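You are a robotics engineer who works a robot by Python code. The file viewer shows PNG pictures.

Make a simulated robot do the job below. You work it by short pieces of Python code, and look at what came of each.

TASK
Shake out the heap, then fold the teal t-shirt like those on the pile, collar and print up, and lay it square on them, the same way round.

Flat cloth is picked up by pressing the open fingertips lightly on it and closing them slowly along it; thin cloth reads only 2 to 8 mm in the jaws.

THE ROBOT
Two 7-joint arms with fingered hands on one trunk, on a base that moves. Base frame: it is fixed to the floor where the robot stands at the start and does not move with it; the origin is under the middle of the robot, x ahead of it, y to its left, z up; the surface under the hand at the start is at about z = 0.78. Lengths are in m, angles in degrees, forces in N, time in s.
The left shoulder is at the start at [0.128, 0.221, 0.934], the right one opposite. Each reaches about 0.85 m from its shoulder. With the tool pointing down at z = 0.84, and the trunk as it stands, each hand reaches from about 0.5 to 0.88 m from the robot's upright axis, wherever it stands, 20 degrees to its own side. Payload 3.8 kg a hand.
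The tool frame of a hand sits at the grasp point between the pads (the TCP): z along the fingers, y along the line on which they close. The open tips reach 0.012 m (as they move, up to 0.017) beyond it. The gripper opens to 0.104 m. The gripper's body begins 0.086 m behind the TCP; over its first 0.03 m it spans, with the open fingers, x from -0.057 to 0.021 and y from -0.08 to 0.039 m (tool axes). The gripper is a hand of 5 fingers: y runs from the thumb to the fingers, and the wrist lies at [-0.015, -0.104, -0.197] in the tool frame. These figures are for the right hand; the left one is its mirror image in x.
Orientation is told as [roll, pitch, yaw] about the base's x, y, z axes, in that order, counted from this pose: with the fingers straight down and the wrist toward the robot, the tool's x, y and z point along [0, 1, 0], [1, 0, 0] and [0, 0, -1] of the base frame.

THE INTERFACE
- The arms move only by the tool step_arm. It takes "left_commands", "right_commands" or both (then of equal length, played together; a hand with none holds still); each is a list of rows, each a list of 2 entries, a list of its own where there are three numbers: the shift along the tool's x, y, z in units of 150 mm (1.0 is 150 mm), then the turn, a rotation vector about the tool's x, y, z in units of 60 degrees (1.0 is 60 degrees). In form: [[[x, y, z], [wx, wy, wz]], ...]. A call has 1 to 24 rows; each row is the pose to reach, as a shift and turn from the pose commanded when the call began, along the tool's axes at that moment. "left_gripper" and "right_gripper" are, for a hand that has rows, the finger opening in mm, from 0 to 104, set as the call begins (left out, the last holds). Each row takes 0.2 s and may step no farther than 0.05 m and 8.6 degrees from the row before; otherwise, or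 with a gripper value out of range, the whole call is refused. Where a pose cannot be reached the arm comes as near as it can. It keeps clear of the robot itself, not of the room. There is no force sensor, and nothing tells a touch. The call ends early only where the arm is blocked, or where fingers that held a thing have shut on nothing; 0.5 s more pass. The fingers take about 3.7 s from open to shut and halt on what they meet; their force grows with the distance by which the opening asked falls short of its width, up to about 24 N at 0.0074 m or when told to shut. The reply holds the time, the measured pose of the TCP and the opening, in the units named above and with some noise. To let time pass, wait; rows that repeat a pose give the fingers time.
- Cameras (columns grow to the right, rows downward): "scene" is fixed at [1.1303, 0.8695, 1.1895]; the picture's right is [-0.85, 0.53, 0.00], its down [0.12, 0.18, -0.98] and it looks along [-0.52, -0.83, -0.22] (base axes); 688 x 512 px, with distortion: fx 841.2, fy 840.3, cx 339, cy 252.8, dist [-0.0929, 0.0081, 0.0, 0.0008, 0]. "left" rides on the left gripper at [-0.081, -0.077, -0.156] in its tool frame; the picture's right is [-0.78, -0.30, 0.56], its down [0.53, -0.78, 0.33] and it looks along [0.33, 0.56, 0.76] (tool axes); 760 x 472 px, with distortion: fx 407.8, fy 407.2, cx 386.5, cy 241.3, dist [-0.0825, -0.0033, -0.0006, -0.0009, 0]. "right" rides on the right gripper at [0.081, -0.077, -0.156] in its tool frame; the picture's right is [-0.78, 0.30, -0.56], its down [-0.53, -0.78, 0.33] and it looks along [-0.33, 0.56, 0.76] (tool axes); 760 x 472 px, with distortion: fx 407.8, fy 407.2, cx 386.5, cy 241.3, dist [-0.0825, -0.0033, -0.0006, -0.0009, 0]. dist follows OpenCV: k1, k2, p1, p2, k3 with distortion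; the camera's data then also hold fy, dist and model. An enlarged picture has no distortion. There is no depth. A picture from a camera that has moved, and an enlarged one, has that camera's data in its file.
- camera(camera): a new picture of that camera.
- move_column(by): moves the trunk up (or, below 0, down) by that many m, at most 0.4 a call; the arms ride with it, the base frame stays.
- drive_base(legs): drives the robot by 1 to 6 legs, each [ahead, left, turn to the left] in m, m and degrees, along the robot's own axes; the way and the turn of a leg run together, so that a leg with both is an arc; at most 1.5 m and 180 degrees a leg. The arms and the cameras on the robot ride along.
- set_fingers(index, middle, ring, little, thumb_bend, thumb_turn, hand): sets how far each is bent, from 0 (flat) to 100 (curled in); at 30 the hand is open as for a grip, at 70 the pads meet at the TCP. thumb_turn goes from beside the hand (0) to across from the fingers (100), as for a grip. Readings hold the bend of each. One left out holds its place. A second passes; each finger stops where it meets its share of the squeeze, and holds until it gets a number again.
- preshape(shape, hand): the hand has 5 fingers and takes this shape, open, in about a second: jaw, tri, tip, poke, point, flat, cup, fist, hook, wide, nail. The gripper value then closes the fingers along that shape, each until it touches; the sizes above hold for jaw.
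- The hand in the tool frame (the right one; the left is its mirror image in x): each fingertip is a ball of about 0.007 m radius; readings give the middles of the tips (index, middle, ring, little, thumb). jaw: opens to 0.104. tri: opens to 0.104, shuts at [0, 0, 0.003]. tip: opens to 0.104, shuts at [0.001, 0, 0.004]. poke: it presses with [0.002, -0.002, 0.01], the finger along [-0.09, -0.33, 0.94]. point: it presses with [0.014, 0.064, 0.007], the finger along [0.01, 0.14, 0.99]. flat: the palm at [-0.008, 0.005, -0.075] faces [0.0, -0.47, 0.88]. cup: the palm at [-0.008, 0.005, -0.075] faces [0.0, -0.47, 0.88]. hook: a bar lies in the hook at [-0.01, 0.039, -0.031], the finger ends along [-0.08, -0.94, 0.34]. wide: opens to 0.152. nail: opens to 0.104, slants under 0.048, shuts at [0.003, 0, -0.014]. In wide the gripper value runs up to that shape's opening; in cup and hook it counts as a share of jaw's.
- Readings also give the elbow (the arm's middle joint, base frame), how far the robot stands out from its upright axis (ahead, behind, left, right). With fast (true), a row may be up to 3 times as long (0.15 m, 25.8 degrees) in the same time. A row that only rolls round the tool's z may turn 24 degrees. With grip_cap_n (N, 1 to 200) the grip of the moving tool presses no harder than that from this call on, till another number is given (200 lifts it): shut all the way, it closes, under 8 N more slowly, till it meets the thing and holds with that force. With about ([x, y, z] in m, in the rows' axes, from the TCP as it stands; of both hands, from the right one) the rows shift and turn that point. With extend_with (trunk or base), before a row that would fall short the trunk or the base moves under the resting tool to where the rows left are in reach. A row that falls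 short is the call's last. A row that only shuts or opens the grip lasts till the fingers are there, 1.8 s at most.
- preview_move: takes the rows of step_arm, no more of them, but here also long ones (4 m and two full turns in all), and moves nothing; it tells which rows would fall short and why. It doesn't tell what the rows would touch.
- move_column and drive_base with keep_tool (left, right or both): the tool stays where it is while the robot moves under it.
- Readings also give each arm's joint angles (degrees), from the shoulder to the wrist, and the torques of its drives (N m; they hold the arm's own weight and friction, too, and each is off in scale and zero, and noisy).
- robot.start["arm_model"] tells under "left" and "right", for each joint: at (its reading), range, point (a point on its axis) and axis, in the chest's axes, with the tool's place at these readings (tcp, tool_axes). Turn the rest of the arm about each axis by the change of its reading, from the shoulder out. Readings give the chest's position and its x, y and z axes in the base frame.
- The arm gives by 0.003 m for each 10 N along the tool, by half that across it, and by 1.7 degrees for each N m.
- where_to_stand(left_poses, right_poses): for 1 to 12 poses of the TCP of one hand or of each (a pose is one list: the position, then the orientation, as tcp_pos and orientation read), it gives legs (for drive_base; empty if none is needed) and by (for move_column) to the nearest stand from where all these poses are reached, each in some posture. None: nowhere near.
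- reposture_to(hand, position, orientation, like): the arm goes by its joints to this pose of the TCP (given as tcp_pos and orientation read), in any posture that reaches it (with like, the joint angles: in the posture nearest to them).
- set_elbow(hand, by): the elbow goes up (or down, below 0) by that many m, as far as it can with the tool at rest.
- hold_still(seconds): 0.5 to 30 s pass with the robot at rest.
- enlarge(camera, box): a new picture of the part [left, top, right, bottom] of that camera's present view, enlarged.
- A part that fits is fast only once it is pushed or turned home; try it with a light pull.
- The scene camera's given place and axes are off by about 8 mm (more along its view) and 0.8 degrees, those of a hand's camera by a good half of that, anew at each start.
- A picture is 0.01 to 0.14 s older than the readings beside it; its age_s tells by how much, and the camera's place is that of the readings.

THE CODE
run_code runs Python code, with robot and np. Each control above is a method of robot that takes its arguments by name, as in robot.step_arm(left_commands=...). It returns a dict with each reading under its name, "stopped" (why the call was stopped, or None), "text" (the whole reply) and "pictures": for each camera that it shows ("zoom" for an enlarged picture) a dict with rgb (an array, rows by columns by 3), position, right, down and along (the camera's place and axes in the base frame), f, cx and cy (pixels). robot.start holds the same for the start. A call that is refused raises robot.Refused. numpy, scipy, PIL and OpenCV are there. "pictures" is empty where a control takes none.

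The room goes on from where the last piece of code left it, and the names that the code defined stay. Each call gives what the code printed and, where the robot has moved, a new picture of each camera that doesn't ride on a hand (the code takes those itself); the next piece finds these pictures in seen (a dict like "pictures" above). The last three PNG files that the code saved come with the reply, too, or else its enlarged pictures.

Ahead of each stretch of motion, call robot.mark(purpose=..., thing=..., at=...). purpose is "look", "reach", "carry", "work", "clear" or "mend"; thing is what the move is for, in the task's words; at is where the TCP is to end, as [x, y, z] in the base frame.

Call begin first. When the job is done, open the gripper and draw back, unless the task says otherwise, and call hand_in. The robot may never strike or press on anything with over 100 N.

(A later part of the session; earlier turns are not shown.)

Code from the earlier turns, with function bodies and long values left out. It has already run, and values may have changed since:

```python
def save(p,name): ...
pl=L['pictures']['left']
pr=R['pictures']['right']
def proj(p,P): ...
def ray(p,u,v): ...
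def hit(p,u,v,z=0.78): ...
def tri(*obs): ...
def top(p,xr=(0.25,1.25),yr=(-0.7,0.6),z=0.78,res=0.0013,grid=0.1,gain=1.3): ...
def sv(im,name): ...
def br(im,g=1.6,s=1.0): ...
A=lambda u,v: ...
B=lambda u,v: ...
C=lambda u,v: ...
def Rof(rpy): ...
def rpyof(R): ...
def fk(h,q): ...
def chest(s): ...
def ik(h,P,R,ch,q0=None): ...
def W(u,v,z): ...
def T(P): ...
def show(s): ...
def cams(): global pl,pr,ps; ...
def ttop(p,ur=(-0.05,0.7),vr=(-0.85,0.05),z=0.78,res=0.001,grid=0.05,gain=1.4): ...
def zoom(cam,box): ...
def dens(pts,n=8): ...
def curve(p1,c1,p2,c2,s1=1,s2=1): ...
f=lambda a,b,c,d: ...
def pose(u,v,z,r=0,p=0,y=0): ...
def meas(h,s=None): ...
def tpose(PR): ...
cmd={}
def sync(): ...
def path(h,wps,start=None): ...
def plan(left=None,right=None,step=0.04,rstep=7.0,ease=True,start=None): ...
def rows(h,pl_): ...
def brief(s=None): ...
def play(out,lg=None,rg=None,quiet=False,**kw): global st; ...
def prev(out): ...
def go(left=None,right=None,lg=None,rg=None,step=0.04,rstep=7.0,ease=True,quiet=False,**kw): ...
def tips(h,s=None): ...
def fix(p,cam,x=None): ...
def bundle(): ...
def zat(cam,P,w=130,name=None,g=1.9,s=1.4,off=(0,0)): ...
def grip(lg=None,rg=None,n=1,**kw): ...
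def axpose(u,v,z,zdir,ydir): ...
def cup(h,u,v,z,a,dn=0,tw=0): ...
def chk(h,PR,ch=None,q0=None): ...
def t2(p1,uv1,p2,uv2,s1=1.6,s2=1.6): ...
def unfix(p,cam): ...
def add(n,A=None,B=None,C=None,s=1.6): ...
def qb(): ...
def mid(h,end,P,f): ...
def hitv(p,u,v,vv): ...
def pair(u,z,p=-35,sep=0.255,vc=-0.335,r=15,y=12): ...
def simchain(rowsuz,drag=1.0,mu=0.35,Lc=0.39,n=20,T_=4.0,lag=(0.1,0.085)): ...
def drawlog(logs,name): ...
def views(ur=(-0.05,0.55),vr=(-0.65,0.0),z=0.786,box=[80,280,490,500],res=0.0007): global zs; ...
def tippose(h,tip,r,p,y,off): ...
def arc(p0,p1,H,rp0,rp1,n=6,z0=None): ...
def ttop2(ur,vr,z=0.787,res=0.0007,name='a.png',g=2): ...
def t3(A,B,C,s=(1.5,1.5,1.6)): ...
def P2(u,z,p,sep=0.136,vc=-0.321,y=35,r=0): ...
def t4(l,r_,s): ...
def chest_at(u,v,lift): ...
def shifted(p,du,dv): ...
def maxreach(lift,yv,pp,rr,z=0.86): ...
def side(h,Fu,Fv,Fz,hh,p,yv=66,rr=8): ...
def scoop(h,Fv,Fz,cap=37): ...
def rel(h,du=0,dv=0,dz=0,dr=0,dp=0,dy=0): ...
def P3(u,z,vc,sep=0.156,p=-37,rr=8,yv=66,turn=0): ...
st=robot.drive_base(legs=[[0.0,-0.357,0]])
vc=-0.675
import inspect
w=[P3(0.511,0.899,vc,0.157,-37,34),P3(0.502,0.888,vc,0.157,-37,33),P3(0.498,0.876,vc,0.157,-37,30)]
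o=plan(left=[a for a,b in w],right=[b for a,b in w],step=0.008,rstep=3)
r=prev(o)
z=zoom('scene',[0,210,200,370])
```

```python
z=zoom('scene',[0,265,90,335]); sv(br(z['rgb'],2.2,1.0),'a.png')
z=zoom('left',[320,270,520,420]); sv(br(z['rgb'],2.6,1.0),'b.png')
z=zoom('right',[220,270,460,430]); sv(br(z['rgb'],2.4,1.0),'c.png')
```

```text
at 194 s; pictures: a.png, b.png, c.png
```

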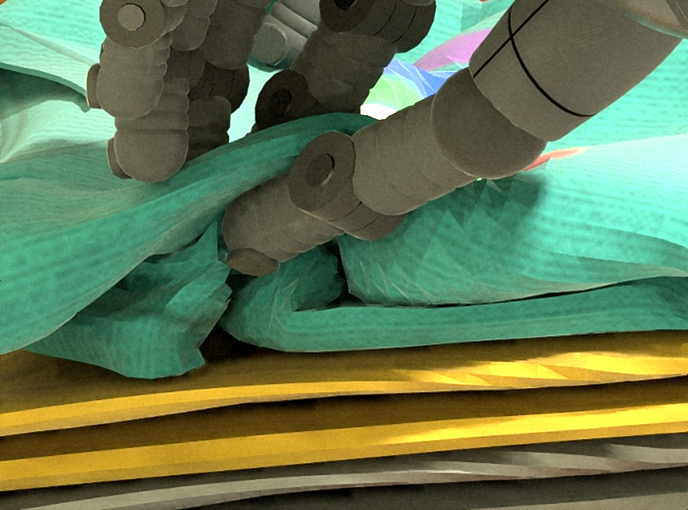

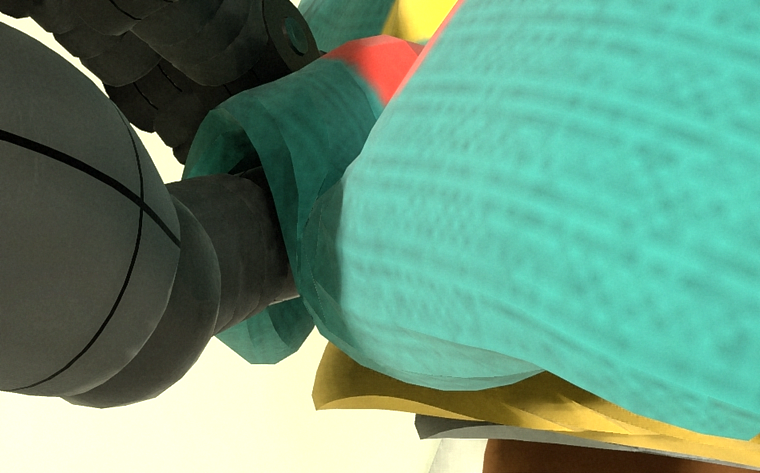

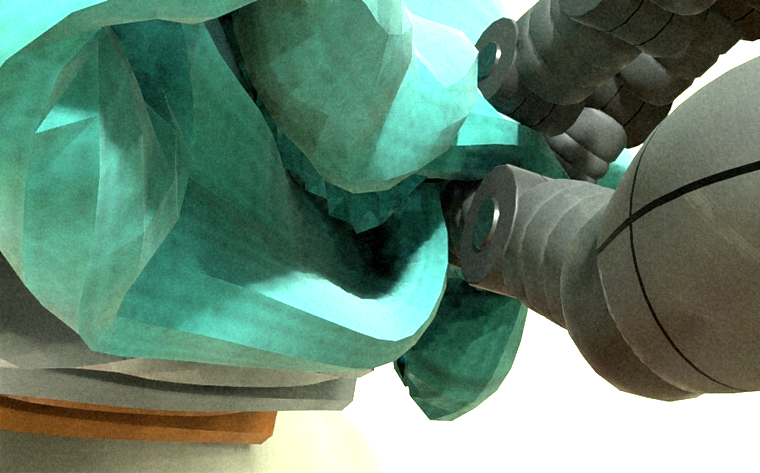

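```python
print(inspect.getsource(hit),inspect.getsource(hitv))
fr=fix(pr,'right'); fl=fix(pl,'left')
print('cams',T(fr['position']),T(fl['position']))
def H(p,px,z): return np.round(T(hit(p,px,z)),3)
for n,px,z in [('teal R edge near',(312/1.3,508/1.3),0.845),('teal R edge far',(430/1.3,518/1.3),0.845),('yellow R near',(130/1.3,440/1.3),0.83),('yellow R',(210/1.3,430/1.3),0.84),('yel low',(260/1.3,460/1.3),0.822),('grey R',(300/1.3,512/1.3),0.815),('teal fold',(185/1.3,280/1.3),0.85)]:
    print(n,H(fr,px,z))
for n,px,z in [('teal L near',(712/1.3,528/1.3),0.85),('teal L mid',(560/1.3,513/1.3),0.85),('yellow L near',(840/1.3,550/1.3),0.838),('yellow L',(640/1.3,522/1.3),0.84),('teal fold',(800/1.3,350/1.3),0.85)]:
    print(n,H(fl,px,z))
ttop2((0.33,0.62),(-0.83,-0.53),z=0.845,res=0.0006)
```

```text
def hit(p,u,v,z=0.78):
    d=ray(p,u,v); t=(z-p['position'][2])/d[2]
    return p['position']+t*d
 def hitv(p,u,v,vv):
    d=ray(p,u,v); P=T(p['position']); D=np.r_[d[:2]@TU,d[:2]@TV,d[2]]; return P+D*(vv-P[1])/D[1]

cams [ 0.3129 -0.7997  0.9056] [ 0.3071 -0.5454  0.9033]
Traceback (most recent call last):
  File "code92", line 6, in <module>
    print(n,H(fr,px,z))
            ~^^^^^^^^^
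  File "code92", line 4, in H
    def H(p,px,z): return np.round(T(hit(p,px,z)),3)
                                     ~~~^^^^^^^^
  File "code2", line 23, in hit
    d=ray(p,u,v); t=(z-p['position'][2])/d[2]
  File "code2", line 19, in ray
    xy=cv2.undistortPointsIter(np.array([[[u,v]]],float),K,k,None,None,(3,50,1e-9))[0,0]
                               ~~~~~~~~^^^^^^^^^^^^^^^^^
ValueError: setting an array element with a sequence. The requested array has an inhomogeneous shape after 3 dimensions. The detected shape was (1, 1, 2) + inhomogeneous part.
at 194 s; pictures: none, as the robot has not moved
```

```python
def H(p,px,z): return np.round(T(hit(p,px[0],px[1],z)),3)
for n,px,z in [('teal R edge near',(312/1.3,508/1.3),0.845),('teal R edge far',(430/1.3,518/1.3),0.845),('yellow R near',(130/1.3,440/1.3),0.83),('yellow R',(210/1.3,430/1.3),0.84),('yel low',(260/1.3,460/1.3),0.822),('grey R',(300/1.3,512/1.3),0.815),('teal fold',(185/1.3,280/1.3),0.85)]:
    print(n,H(fr,px,z))
for n,px,z in [('teal L near',(712/1.3,528/1.3),0.85),('teal L mid',(560/1.3,513/1.3),0.85),('yellow L near',(840/1.3,550/1.3),0.838),('yellow L',(640/1.3,522/1.3),0.84),('teal fold',(800/1.3,350/1.3),0.85)]:
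    print(n,H(fl,px,z))
ttop2((0.33,0.62),(-0.83,-0.53),z=0.845,res=0.0006)
```

```text
teal R edge near [ 0.415 -0.772  0.845]
teal R edge far [ 0.479 -0.776  0.845]
yellow R near [ 0.388 -0.753  0.83 ]
yellow R [ 0.397 -0.754  0.84 ]
yel low [ 0.436 -0.748  0.822]
grey R [ 0.459 -0.76   0.815]
teal fold [ 0.386 -0.729  0.85 ]
teal L near [ 0.388 -0.566  0.85 ]
teal L mid [ 0.463 -0.568  0.85 ]
yellow L near [ 0.373 -0.569  0.838]
yellow L [ 0.433 -0.571  0.84 ]
teal fold [ 0.378 -0.599  0.85 ]
at 194 s; pictures: a.png
```

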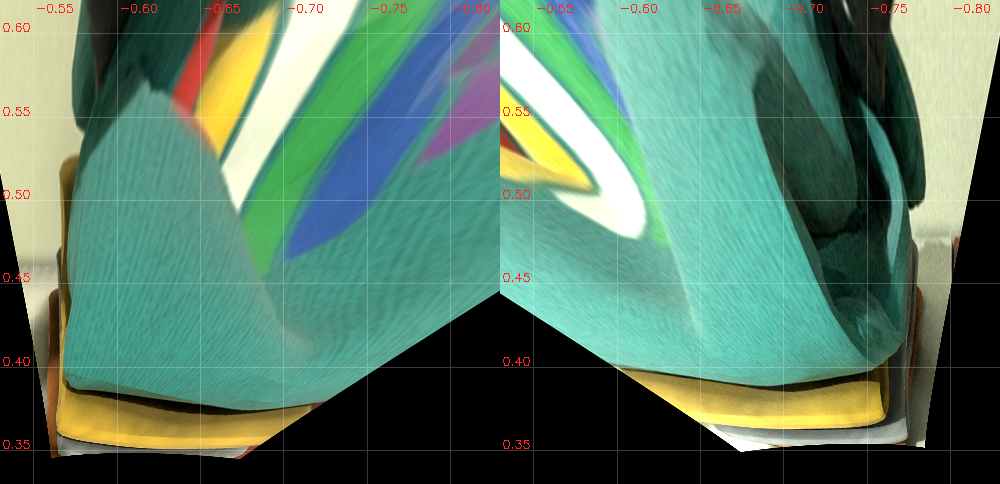

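```python
w=[P3(0.497,0.869,vc,0.157,-37,26),P3(0.503,0.866,vc+0.001,0.157,-37,24),P3(0.521,0.866,vc+0.004,0.158,-37,24)]
o=plan(left=[a for a,b in w],right=[b for a,b in w],step=0.008,rstep=3)
r=prev(o); print(r['text'][:60])
if 'every row' in r['text']:
    robot.mark(purpose='carry',thing='folded teal t-shirt',at=[float(x) for x in W(0.521,vc,0.866)])
    play(o)
cams()
z=zoom('scene',[0,210,200,370]); sv(br(z['rgb'],1.8,1.5),'a.png')
sv(br(pl['rgb'],2.0,1.3),'b.png'); sv(br(pr['rgb'],2.0,1.3),'c.png')
```

```text
every row is in reach
left fingertips at the last pose, as now bent (base frame): [[0.9, -0.336, 0.864], [0.915, -0.329, 0.868], [0.926, -0.317, 0.875], [0.933, -0.306, 0.889], [0.904, -0.32, 0.856]]
right fingertips at the last pose, as now bent (base frame): [[0.866, -0.474, 0.863], [0.876, -0.488, 0.869], [0.881, -0.503, 0.875], [0.883, -0.516, 0.89], [0.863, -0.489, 0.858]]
every row is in reach
left fingertips at the last pose, as n
t 196.1 stopped None trunk [-0.099, 0.357] base [0.1009, -0.2348, -13.6]
  left [  0.521  -0.592   0.866  24.1   -37.4   -66.2  ] w 0.0 q [88, 33, -60, 62, 116, -30, -70] elb [ 0.07 -0.33  0.92]
  right [  0.52   -0.75    0.866 -23.9   -36.9    65.9  ] w 0.0 q [91, 29, -65, 62, 113, -26, -65] elb [ 0.08 -1.03  0.93]
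at 197 s; pictures: scene, a.png, b.png, c.png
```

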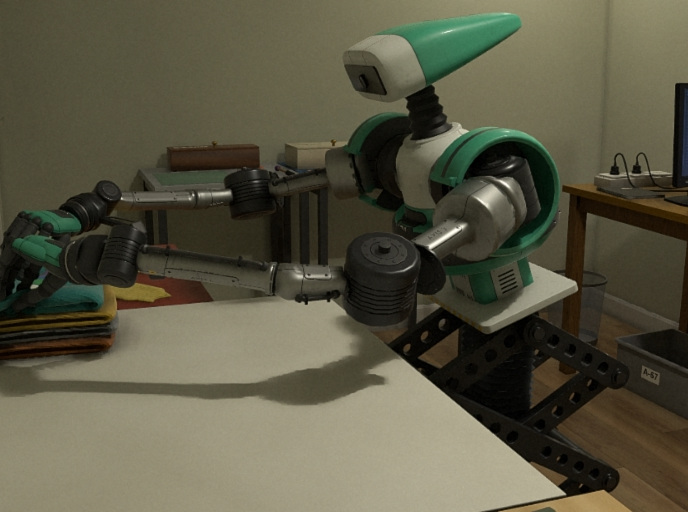

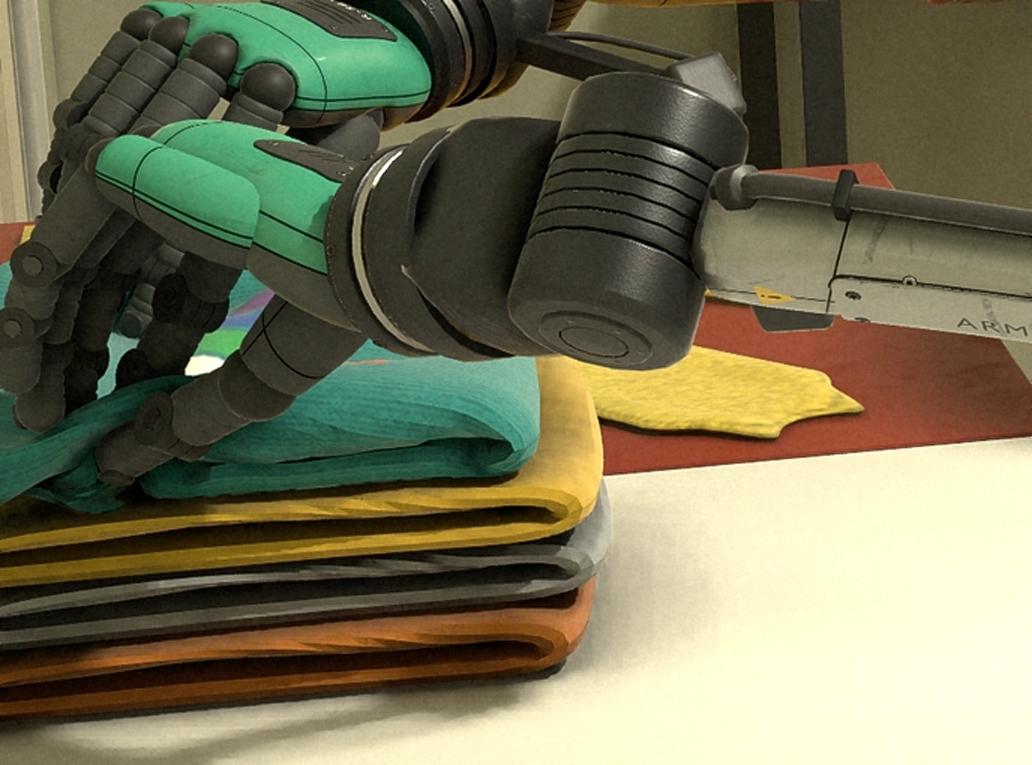

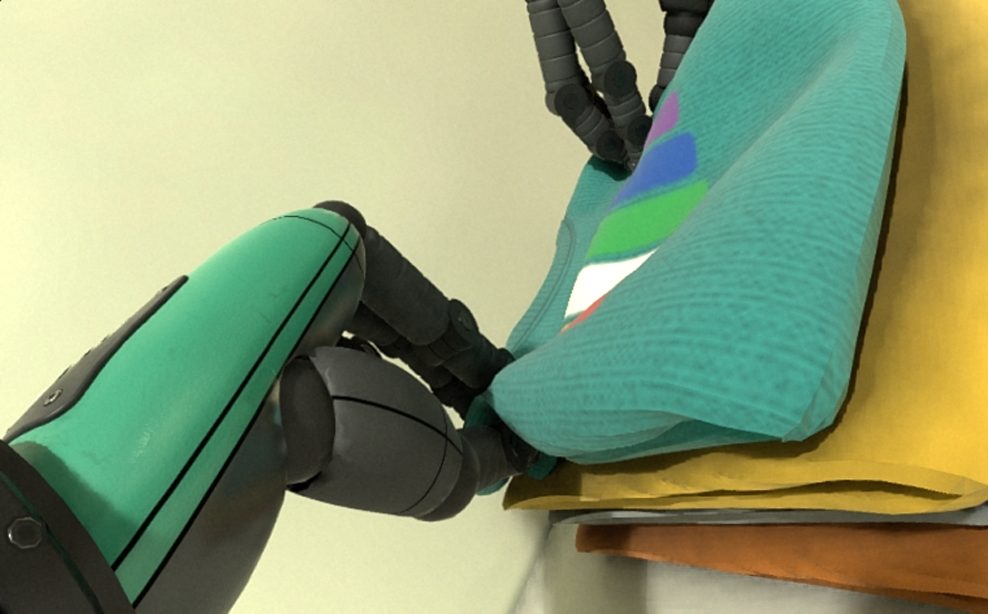

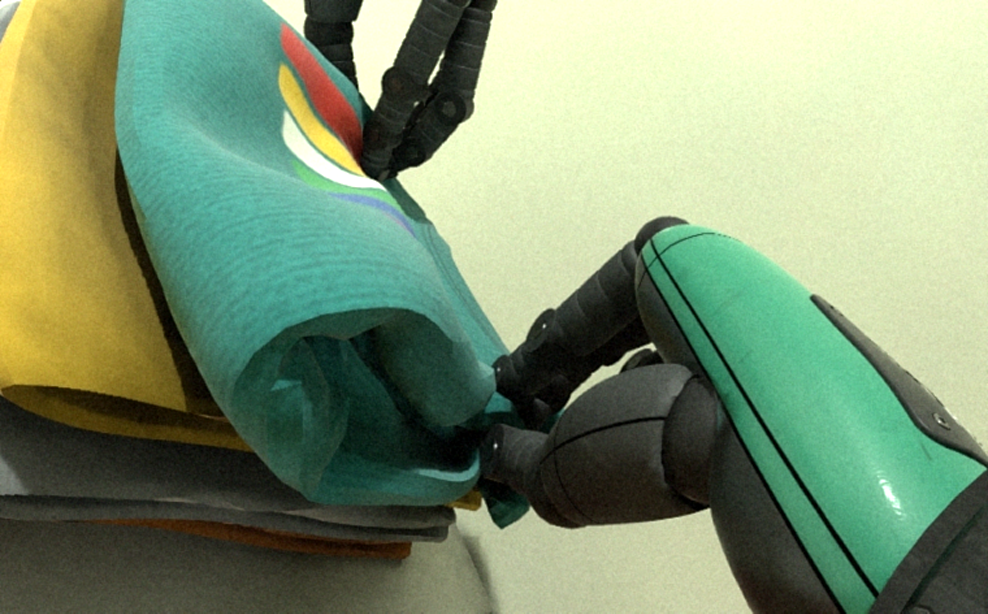

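```python
z=zoom('scene',[0,275,70,330]); sv(br(z['rgb'],2.4,1.0),'a.png')
z=zoom('left',[330,280,490,400]); sv(br(z['rgb'],3.0,1.0),'b.png')
z=zoom('right',[300,290,470,420]); sv(br(z['rgb'],2.8,1.0),'c.png')
```

```text
at 199 s; pictures: a.png, b.png, c.png
```

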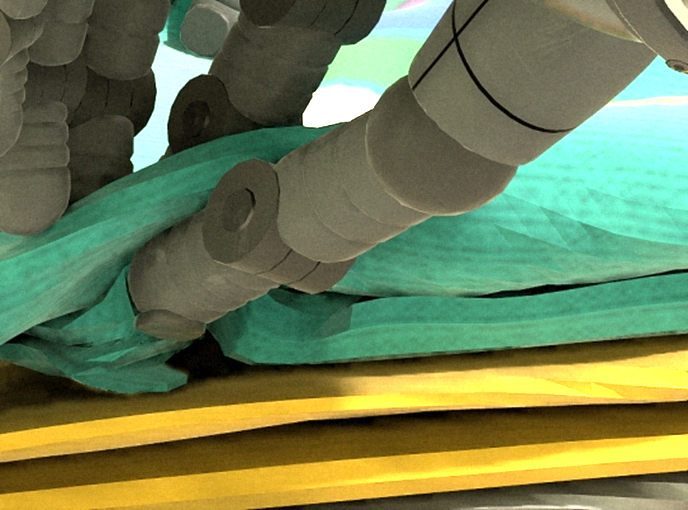

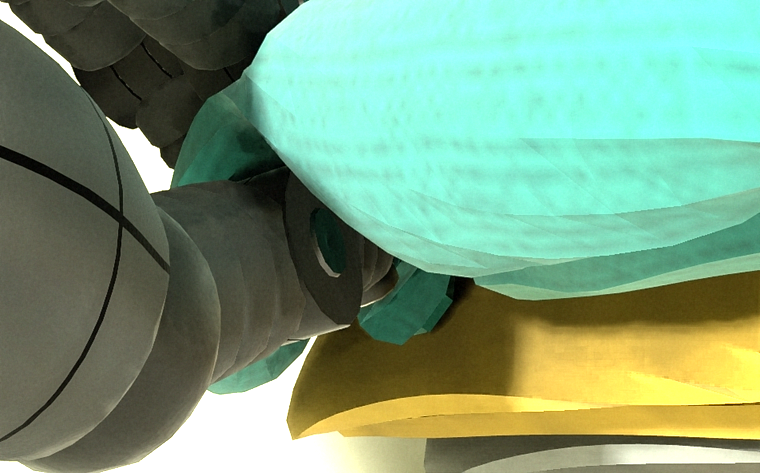

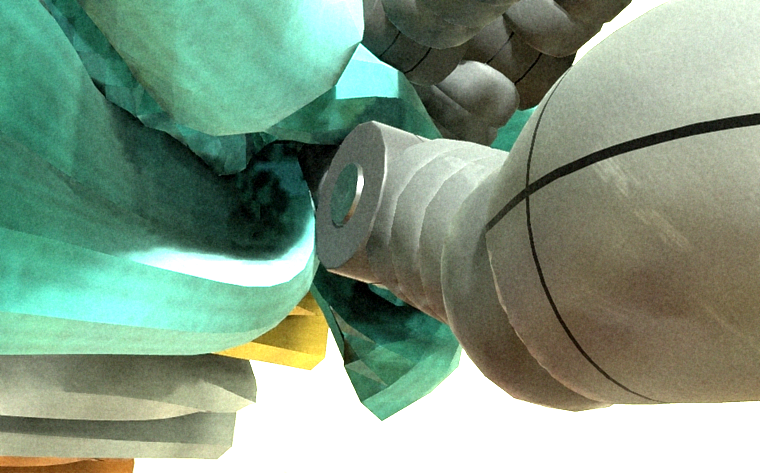

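```python
print({k:v for k,v in st.items() if k not in('pictures','text') and ('stand' in k or 'out' in k or 'bend' in k or 'finger' in k)})
def TH(u,z,vl,vr_,w,p=-37,rr=24,yv=66):
    out=[]
    for s,v in ((1,vl),(-1,vr_)):
        P,R=pose(u,v,z,s*rr,p,-s*yv)
        out.append((P-R@np.array([0,-(0.008+w/2000),0.003]),R))
    return out
for h in ('left','right'): print(np.round([T(p) for p in tips(h)],3))
print([tpose(x) for x in TH(0.521,0.857,-0.585,-0.757,0)])
for u,rr,yv,p in [(0.55,30,66,-37),(0.565,36,66,-37),(0.58,40,66,-37),(0.59,40,60,-40),(0.60,45,66,-37),(0.60,35,55,-45)]:
    a,b=TH(u,0.864,-0.585,-0.757,24,p,rr,yv)
    o=plan(left=[a],right=[b],step=0.012,rstep=4)
    import io,contextlib
    with contextlib.redirect_stdout(io.StringIO()): r=prev(o)
    cam=T(a[0]+a[1]@np.array([-0.081,-0.077,-0.156])); wr=T(a[0]+a[1]@np.array([0.015,-0.104,-0.197]))
    print(u,rr,yv,p,'cam',np.round(cam,3),'wrist',np.round(wr,3),r['text'][:300].replace('\n',' | '))
```

```text
{'left_bend': [68.0, 70.0, 72.0, 72.0, 70.0, 100.0], 'left_fingertips': [[-0.0062, 0.0044, 0.0039], [0.0106, 0.0038, 0.0045], [0.0284, 0.0001, 0.0003], [0.0431, 0.0012, -0.0118], [0.0011, -0.0113, 0.0041]], 'right_bend': [67.0, 71.0, 72.0, 72.0, 70.0, 100.0], 'right_fingertips': [[0.0037, 0.0046, 0.0053], [-0.0114, 0.0026, 0.0048], [-0.0279, -0.0002, -0.0002], [-0.0436, 0.0022, -0.0117], [-0.0019, -0.0089, 0.0036]], "left joints allow a turn about the tool's z of": [40.0, -10.0], "right joints allow a turn about the tool's z of": [10.0, -40.0], 'stands out': [0.84, 0.34, 0.43, 0.42]}
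[[ 0.52  -0.6    0.864]
 [ 0.532 -0.59   0.869]
 [ 0.542 -0.575  0.875]
 [ 0.546 -0.563  0.889]
 [ 0.52  -0.584  0.857]]
[[ 0.522 -0.742  0.864]
 [ 0.533 -0.753  0.868]
 [ 0.541 -0.766  0.875]
 [ 0.546 -0.778  0.89 ]
 [ 0.521 -0.756  0.859]]
[array([  0.5218,  -0.5898,   0.864 ,  24.    , -37.    , -66.    ]), array([  0.5218,  -0.7522,   0.864 , -24.    , -37.    ,  66.    ])]
0.55 30 66 -37 cam [ 0.371 -0.551  0.907] wrist [ 0.399 -0.46   0.958] every row is in reach | left fingertips at the last pose, as now bent (base frame): [[0.932, -0.35, 0.875], [0.946, -0.343, 0.882], [0.956, -0.33, 0.889], [0.961, -0.319, 0.904], [0.935, -0.335, 0.869]] | right fingertips at the last pose, as now bent (base frame): [[0.901, -0.474, 0.875], [0.91, -0.489
0.565 36 66 -37 cam [ 0.381 -0.564  0.894] wrist [ 0.4   -0.473  0.95 ] every row is in reach | left fingertips at the last pose, as now bent (base frame): [[0.947, -0.354, 0.875], [0.96, -0.346, 0.882], [0.968, -0.333, 0.891], [0.971, -0.322, 0.907], [0.949, -0.338, 0.869]] | right fingertips at the last pose, as now bent (base frame): [[0.917, -0.478, 0.874], [0.924, -0.4
0.58 40 66 -37 cam [ 0.394 -0.572  0.885] wrist [ 0.406 -0.482  0.944] every row is in reach | left fingertips at the last pose, as now bent (base frame): [[0.962, -0.358, 0.875], [0.974, -0.349, 0.883], [0.981, -0.336, 0.892], [0.983, -0.324, 0.908], [0.964, -0.341, 0.869]] | right fingertips at the last pose, as now bent (base frame): [[0.932, -0.481, 0.874], [0.938, -0.
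0.59 40 60 -40 cam [ 0.404 -0.59   0.881] wrist [ 0.404 -0.497  0.935] every row is in reach | left fingertips at the last pose, as now bent (base frame): [[0.973, -0.359, 0.876], [0.985, -0.349, 0.884], [0.99, -0.334, 0.893], [0.991, -0.322, 0.908], [0.974, -0.343, 0.869]] | right fingertips at the last pose, as now bent (base frame): [[0.943, -0.485, 0.875], [0.948, -0.5
0.6 45 66 -37 cam [ 0.413 -0.582  0.874] wrist [ 0.416 -0.493  0.935] every row is in reach | left fingertips at the last pose, as now bent (base frame): [[0.981, -0.363, 0.875], [0.993, -0.354, 0.884], [0.999, -0.34, 0.894], [0.999, -0.329, 0.91], [0.983, -0.346, 0.869]] | right fingertips at the last pose, as now bent (base frame): [[0.952, -0.486, 0.874], [0.957, -0.50
0.6 35 55 -45 cam [ 0.414 -0.594  0.883] wrist [ 0.412 -0.495  0.927] every row is in reach | left fingertips at the last pose, as now bent (base frame): [[0.984, -0.36, 0.878], [0.995, -0.349, 0.884], [1.001, -0.333, 0.891], [1.002, -0.32, 0.905], [0.984, -0.345, 0.87]] | right fingertips at the last pose, as now bent (base frame): [[0.953, -0.489, 0.877], [0.957, -0.506
at 199 s; pictures: scene
```

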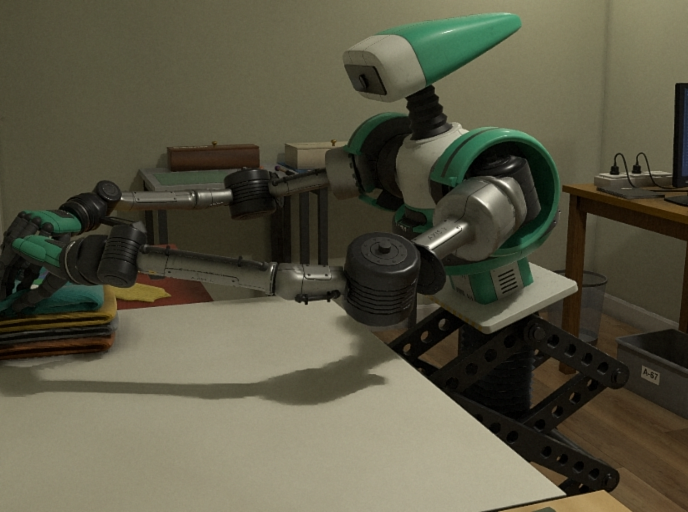

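```python
def qprev(o):
    with contextlib.redirect_stdout(io.StringIO()): r=prev(o)
    return r
for u,rr,yv,p,dv in [(0.545,25,66,-37,0),(0.56,26,66,-37,0),(0.56,30,66,-37,0),(0.575,28,66,-37,0.005),(0.575,32,66,-37,0.005),(0.585,32,66,-37,0.015),(0.585,24,55,-40,0.015),(0.585,20,50,-40,0.015)]:
    a,b=TH(u,0.864,-0.585+dv,-0.757-dv,24,p,rr,yv)
    o=plan(left=[a],right=[b],step=0.012,rstep=4)
    r=qprev(o)
    cam=T(b[0]+b[1]@np.array([0.081,-0.077,-0.156])); wr=T(b[0]+b[1]@np.array([-0.015,-0.104,-0.197]))
    print(u,rr,yv,p,'camR',np.round(cam,3),'wrist',np.round(wr,3),'OK' if r['text'].count('every row')==2 else r['text'][:500].replace('\n',' | '))
```

```text
0.545 25 66 -37 camR [ 0.371 -0.802  0.917] wrist [ 0.407 -0.893  0.963] every row is in reach | left fingertips at the last pose, as now bent (base frame): [[0.926, -0.349, 0.876], [0.941, -0.342, 0.881], [0.952, -0.33, 0.888], [0.959, -0.319, 0.902], [0.93, -0.334, 0.868]] | right fingertips at the last pose, as now bent (base frame): [[0.896, -0.473, 0.875], [0.906, -0.488, 0.881], [0.91, -0.504, 0.888], [0.912, -0.516, 0.903], [0.894, -0.489, 0.87]]
0.56 26 66 -37 camR [ 0.385 -0.8    0.915] wrist [ 0.419 -0.891  0.962] every row is in reach | left fingertips at the last pose, as now bent (base frame): [[0.941, -0.353, 0.876], [0.956, -0.346, 0.881], [0.967, -0.333, 0.888], [0.973, -0.322, 0.903], [0.945, -0.337, 0.869]] | right fingertips at the last pose, as now bent (base frame): [[0.911, -0.476, 0.875], [0.921, -0.491, 0.881], [0.925, -0.507, 0.888], [0.926, -0.52, 0.903], [0.908, -0.492, 0.87]]
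0.56 30 66 -37 camR [ 0.381 -0.791  0.907] wrist [ 0.409 -0.882  0.958] every row is in reach | left fingertips at the last pose, as now bent (base frame): [[0.941, -0.353, 0.875], [0.955, -0.345, 0.882], [0.965, -0.332, 0.889], [0.971, -0.321, 0.904], [0.945, -0.337, 0.869]] | right fingertips at the last pose, as now bent (base frame): [[0.911, -0.476, 0.875], [0.92, -0.491, 0.882], [0.923, -0.508, 0.889], [0.923, -0.519, 0.905], [0.908, -0.492, 0.87]]
0.575 28 66 -37 camR [ 0.398 -0.8    0.911] wrist [ 0.429 -0.891  0.96 ] every row is in reach | left fingertips at the last pose, as now bent (base frame): [[0.957, -0.351, 0.876], [0.971, -0.344, 0.881], [0.982, -0.332, 0.889], [0.988, -0.32, 0.903], [0.96, -0.336, 0.869]] | right fingertips at the last pose, as now bent (base frame): [[0.924, -0.485, 0.875], [0.934, -0.5, 0.881], [0.937, -0.516, 0.889], [0.938, -0.528, 0.904], [0.922, -0.501, 0.87]]
0.575 32 66 -37 camR [ 0.394 -0.792  0.903] wrist [ 0.419 -0.883  0.955] every row is in reach | left fingertips at the last pose, as now bent (base frame): [[0.957, -0.351, 0.875], [0.971, -0.344, 0.882], [0.981, -0.331, 0.89], [0.985, -0.32, 0.905], [0.96, -0.336, 0.869]] | right fingertips at the last pose, as now bent (base frame): [[0.925, -0.485, 0.874], [0.933, -0.5, 0.882], [0.936, -0.516, 0.89], [0.935, -0.527, 0.906], [0.922, -0.501, 0.87]]
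0.585 32 66 -37 camR [ 0.404 -0.802  0.903] wrist [ 0.429 -0.893  0.955] every row is in reach | left fingertips at the last pose, as now bent (base frame): [[0.969, -0.344, 0.875], [0.983, -0.336, 0.882], [0.993, -0.323, 0.89], [0.997, -0.312, 0.905], [0.972, -0.328, 0.869]] | right fingertips at the last pose, as now bent (base frame): [[0.932, -0.497, 0.874], [0.941, -0.512, 0.882], [0.943, -0.528, 0.89], [0.943, -0.539, 0.906], [0.929, -0.513, 0.87]]
0.585 24 55 -40 camR [ 0.405 -0.787  0.913] wrist [ 0.423 -0.885  0.955] every row is in reach | left fingertips at the last pose, as now bent (base frame): [[0.973, -0.343, 0.877], [0.986, -0.334, 0.882], [0.995, -0.319, 0.888], [0.999, -0.306, 0.902], [0.973, -0.328, 0.869]] | right fingertips at the last pose, as now bent (base frame): [[0.935, -0.499, 0.876], [0.942, -0.516, 0.882], [0.943, -0.533, 0.888], [0.942, -0.546, 0.902], [0.93, -0.514, 0.871]]
0.585 20 50 -40 camR [ 0.407 -0.781  0.921] wrist [ 0.422 -0.881  0.958] every row is in reach | left fingertips at the last pose, as now bent (base frame): [[0.974, -0.343, 0.877], [0.987, -0.332, 0.881], [0.996, -0.317, 0.886], [1.0, -0.304, 0.9], [0.974, -0.327, 0.869]] | right fingertips at the last pose, as now bent (base frame): [[0.936, -0.5, 0.877], [0.943, -0.518, 0.881], [0.943, -0.535, 0.886], [0.942, -0.548, 0.9], [0.93, -0.515, 0.871]]
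at 199 s; pictures: scene
```

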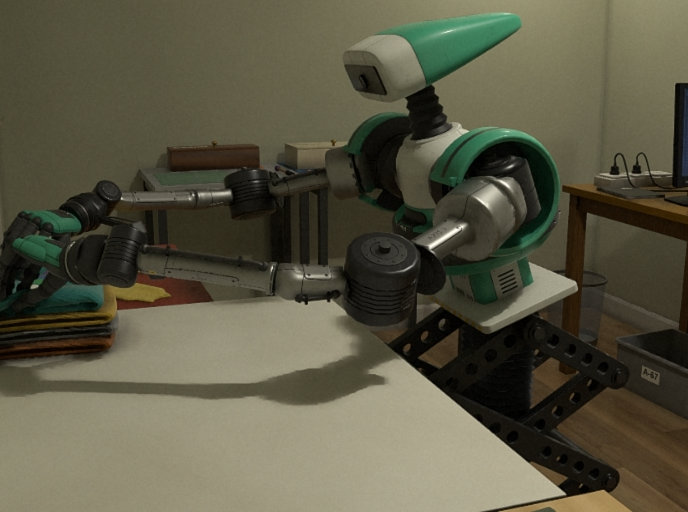

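```python
w=[TH(0.523,0.858,-0.585,-0.756,6,rr=24),TH(0.528,0.861,-0.586,-0.756,16,rr=24),TH(0.535,0.863,-0.586,-0.756,24,rr=25),TH(0.548,0.864,-0.586,-0.756,24,rr=26)]
o=plan(left=[a for a,b in w],right=[b for a,b in w],step=0.006,rstep=3)
r=qprev(o); print(r['text'][:30],len(o['left']))
if r['text'].startswith('every row'):
    robot.mark(purpose='work',thing='hem of the teal t-shirt',at=[float(x) for x in W(0.552,vc,0.878)])
    play(o,lg=24,rg=24)
cams()
z=zoom('scene',[0,210,200,370]); sv(br(z['rgb'],1.8,1.5),'a.png')
sv(br(pl['rgb'],2.0,1.3),'b.png'); sv(br(pr['rgb'],2.0,1.3),'c.png')
for h in ('left','right'): print(np.round([T(p) for p in tips(h)],3))
```

```text
every row is in reach
left fin 7
t 201.1 stopped None trunk [-0.099, 0.357] base [0.1009, -0.2348, -13.6]
  left [  0.554  -0.599   0.878  26.3   -36.9   -66.   ] w 0.0244 q [92, 25, -58, 50, 115, -32, -75] elb [ 0.09 -0.37  0.93]
  right [  0.553  -0.743   0.877 -26.1   -37.     65.9  ] w 0.0246 q [93, 22, -62, 50, 113, -28, -71] elb [ 0.09 -0.99  0.94]
[[ 0.558 -0.617  0.884]
 [ 0.57  -0.607  0.89 ]
 [ 0.58  -0.597  0.899]
 [ 0.584 -0.584  0.914]
 [ 0.549 -0.585  0.863]]
[[ 0.557 -0.723  0.884]
 [ 0.569 -0.734  0.89 ]
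 [ 0.579 -0.745  0.9  ]
 [ 0.582 -0.757  0.913]
 [ 0.547 -0.756  0.862]]
at 201 s; pictures: scene, a.png, b.png, c.png
```

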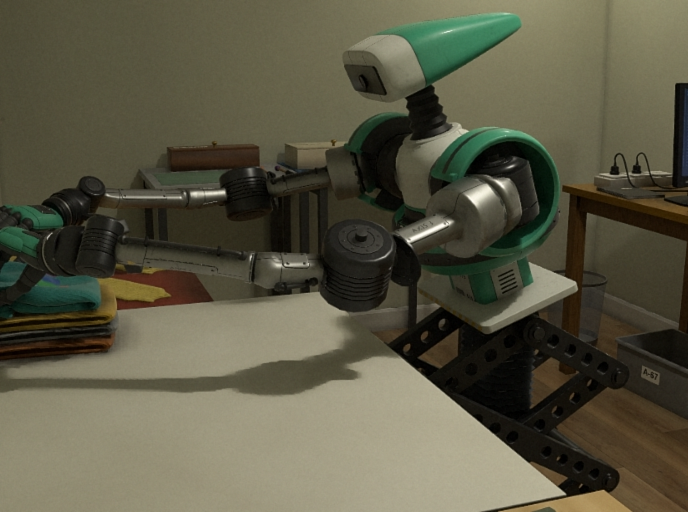

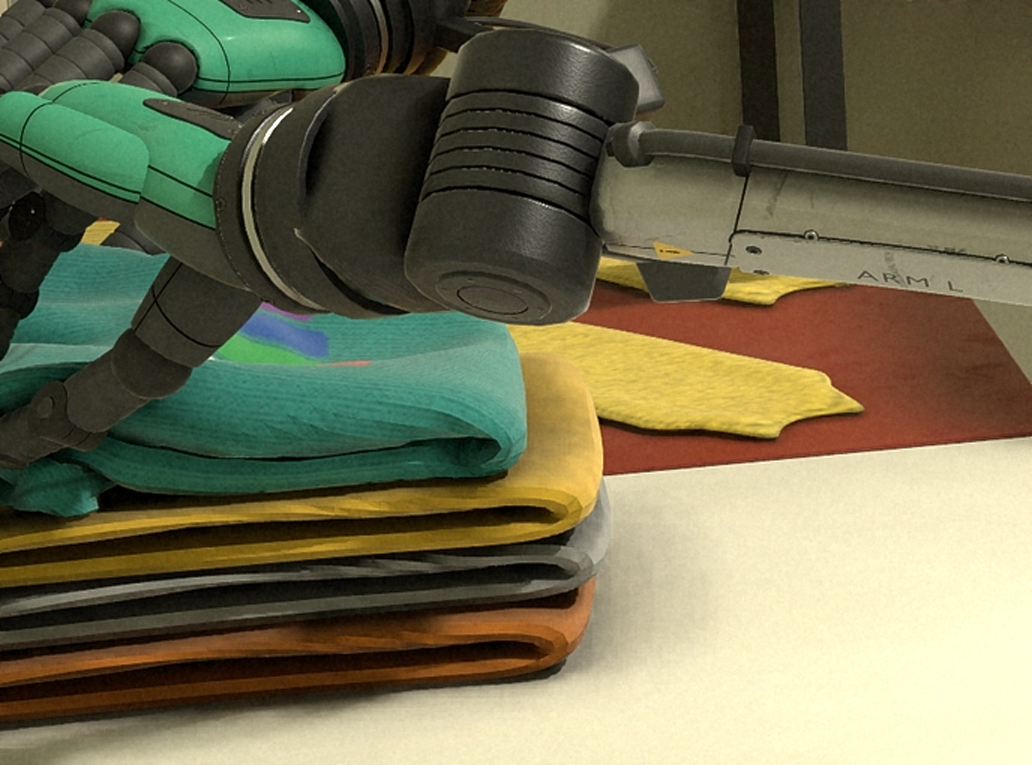

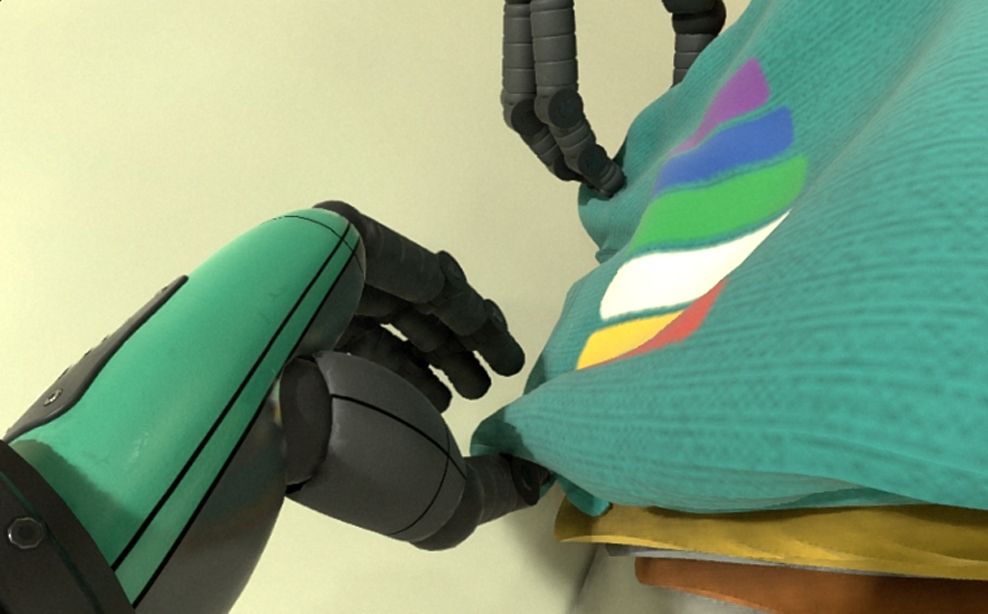

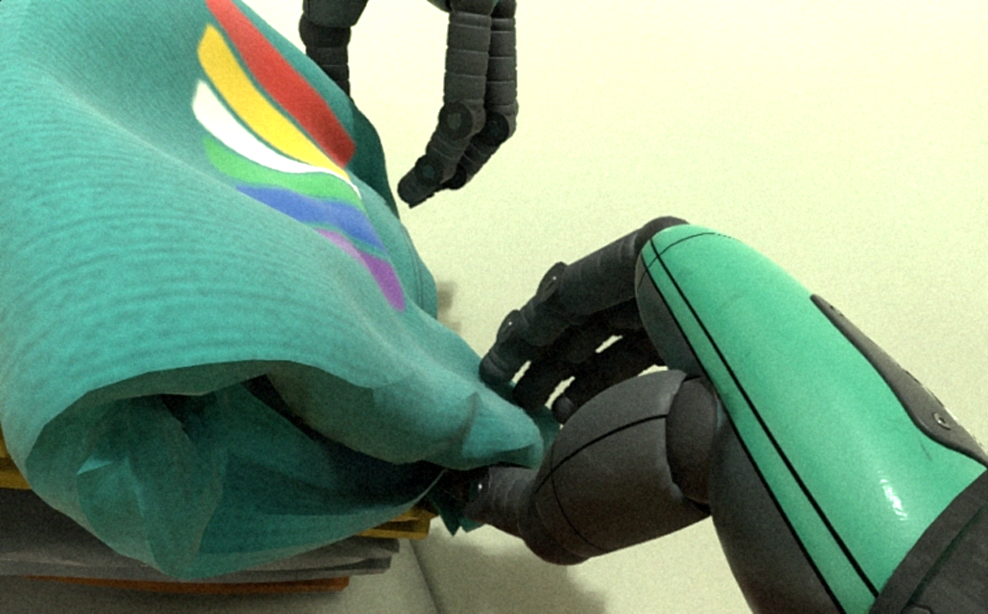

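```python
z=zoom('scene',[0,275,70,330]); sv(br(z['rgb'],2.4,1.0),'a.png')
z=zoom('left',[350,300,510,420]); sv(br(z['rgb'],3.0,1.0),'b.png')
z=zoom('right',[280,310,450,440]); sv(br(z['rgb'],2.8,1.0),'c.png')
```

```text
at 201 s; pictures: a.png, b.png, c.png
```

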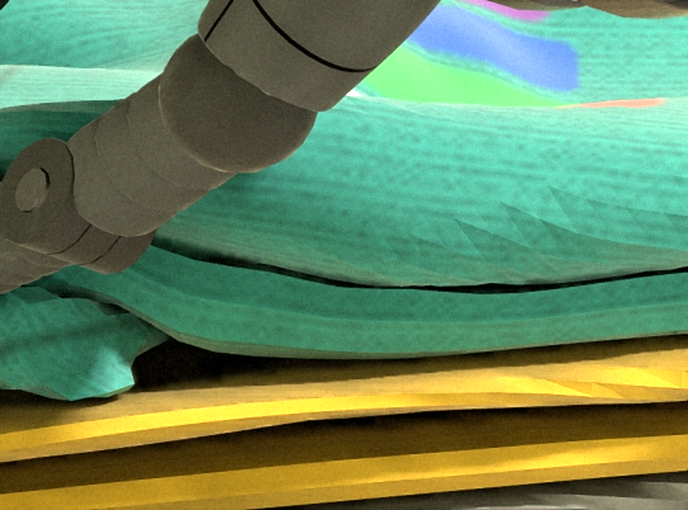

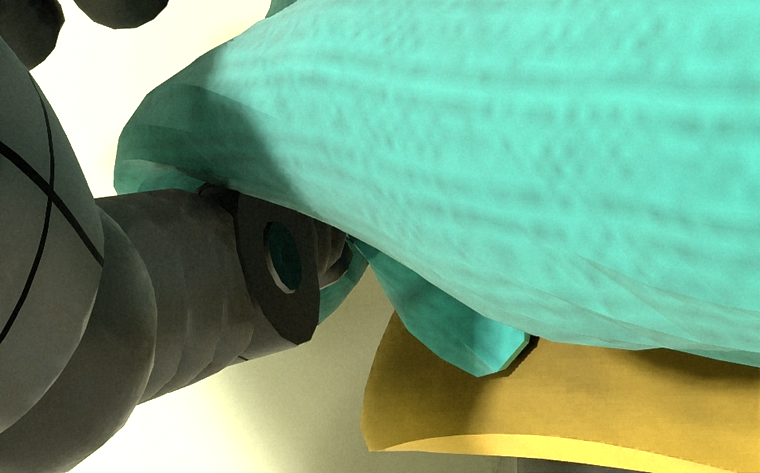

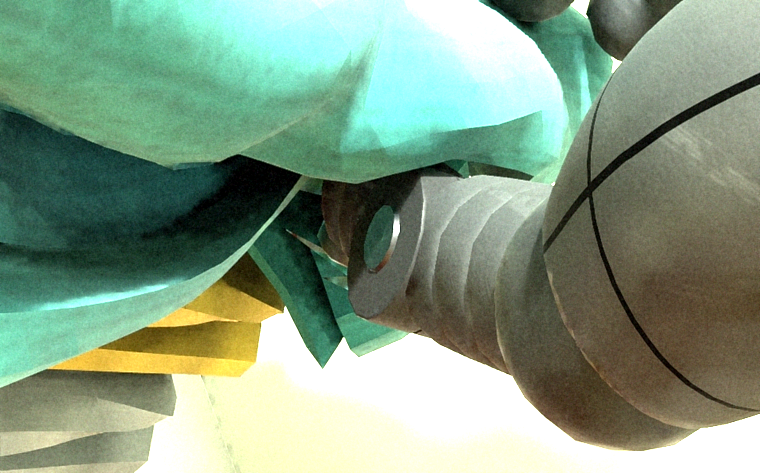

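```python
z0=zoom('scene',[0,210,200,370])
w=[TH(0.561,0.862,-0.586,-0.756,24,rr=27)]
o=plan(left=[a for a,b in w],right=[b for a,b in w],step=0.008,rstep=3)
play(o)
cams()
z=zoom('scene',[0,210,200,370]); sv(np.vstack([br(z0['rgb'],1.8,1.5)[250:600],br(z['rgb'],1.8,1.5)[250:600]]),'a.png')
sv(br(pl['rgb'],2.0,1.3),'b.png'); sv(br(pr['rgb'],2.0,1.3),'c.png')
```

```text
t 202.1 stopped None trunk [-0.099, 0.357] base [0.1009, -0.2348, -13.6]
  left [  0.566  -0.598   0.876  27.1   -36.9   -66.   ] w 0.0244 q [92, 21, -56, 44, 116, -33, -79] elb [ 0.1  -0.39  0.94]
  right [  0.565  -0.742   0.876 -26.9   -37.1    66.1  ] w 0.0246 q [94, 18, -59, 43, 114, -30, -76] elb [ 0.1  -0.98  0.94]
at 202 s; pictures: scene, a.png, b.png, c.png
```

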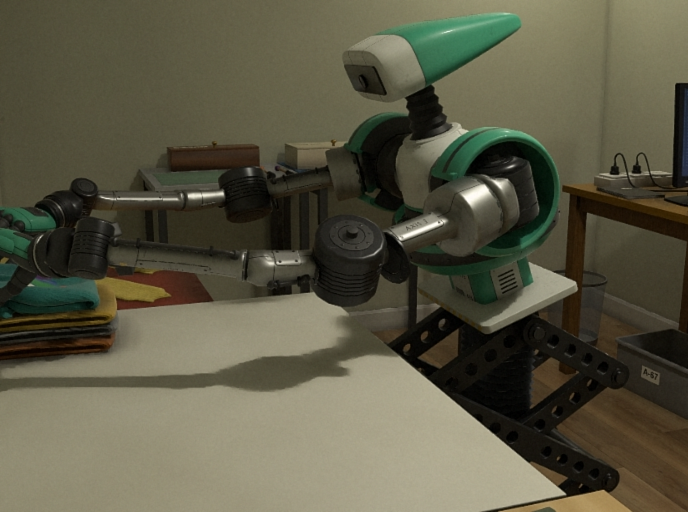

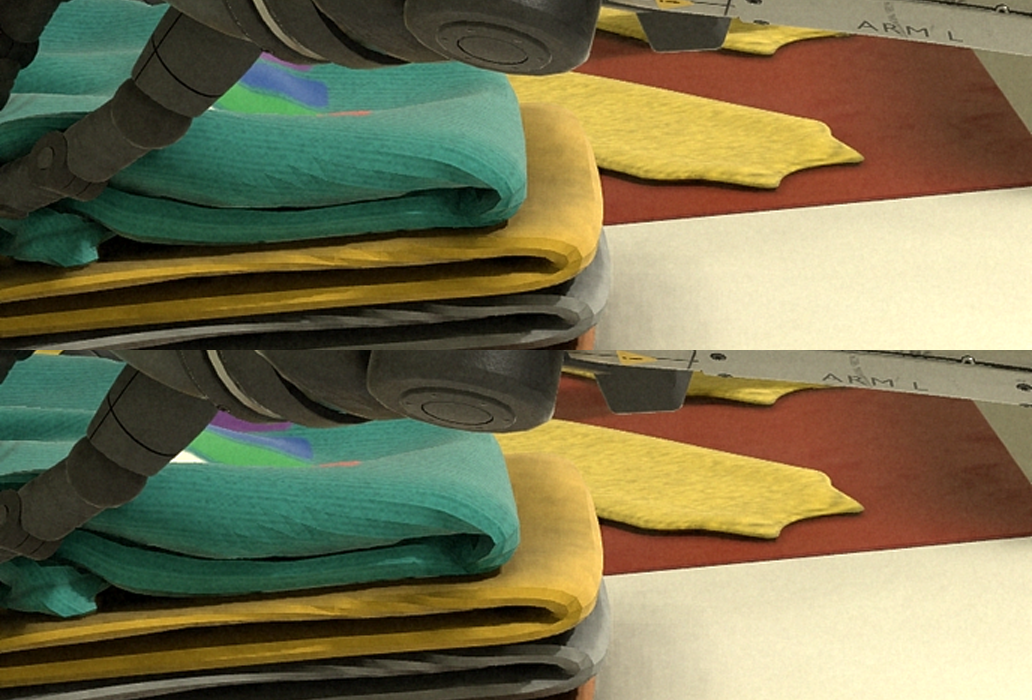

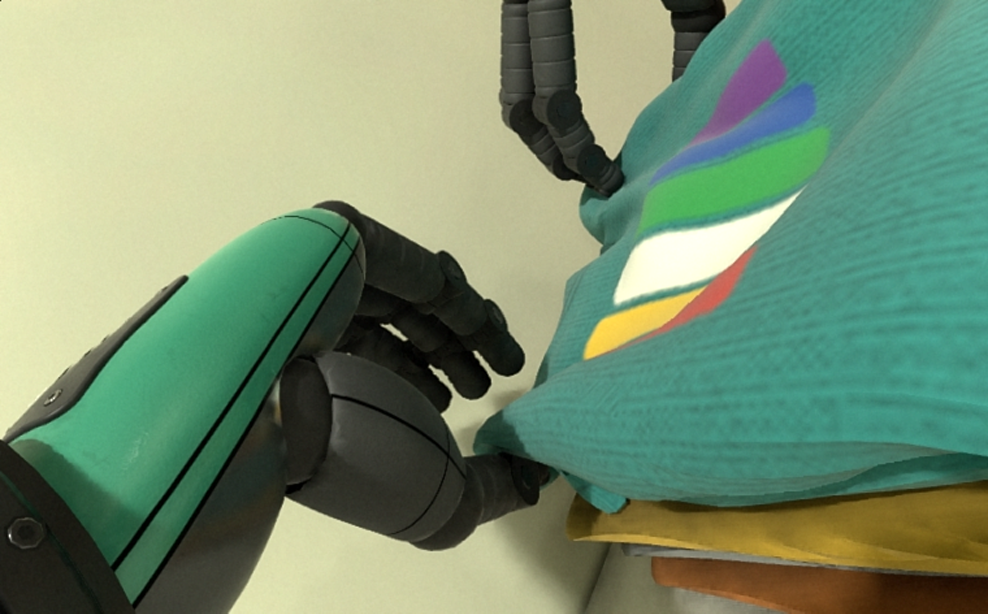

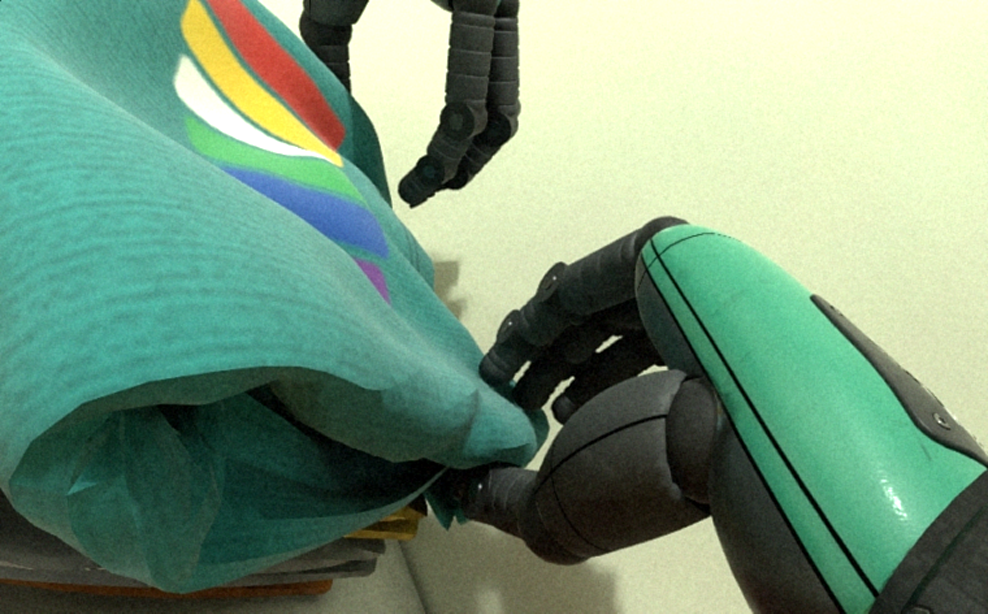

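```python
z=zoom('scene',[0,275,70,330]); sv(br(z['rgb'],2.4,1.0),'a.png')
z=zoom('left',[350,300,530,430]); sv(br(z['rgb'],3.0,1.0),'b.png')
z=zoom('scene',[0,230,160,350]); sv(br(z['rgb'],1.9,1.3),'c.png')
zf=fix(z,'scene')
fl=fix(pl,'left'); fr=fix(pr,'right')
print('hem tip',H(fl,(618/1.3,512/1.3),0.842), 'yellow far-left',H(fl,(570/1.3,537/1.3),0.838))
```

```text
hem tip [ 0.514 -0.575  0.842] yellow far-left [ 0.548 -0.568  0.838]
at 202 s; pictures: a.png, b.png, c.png
```

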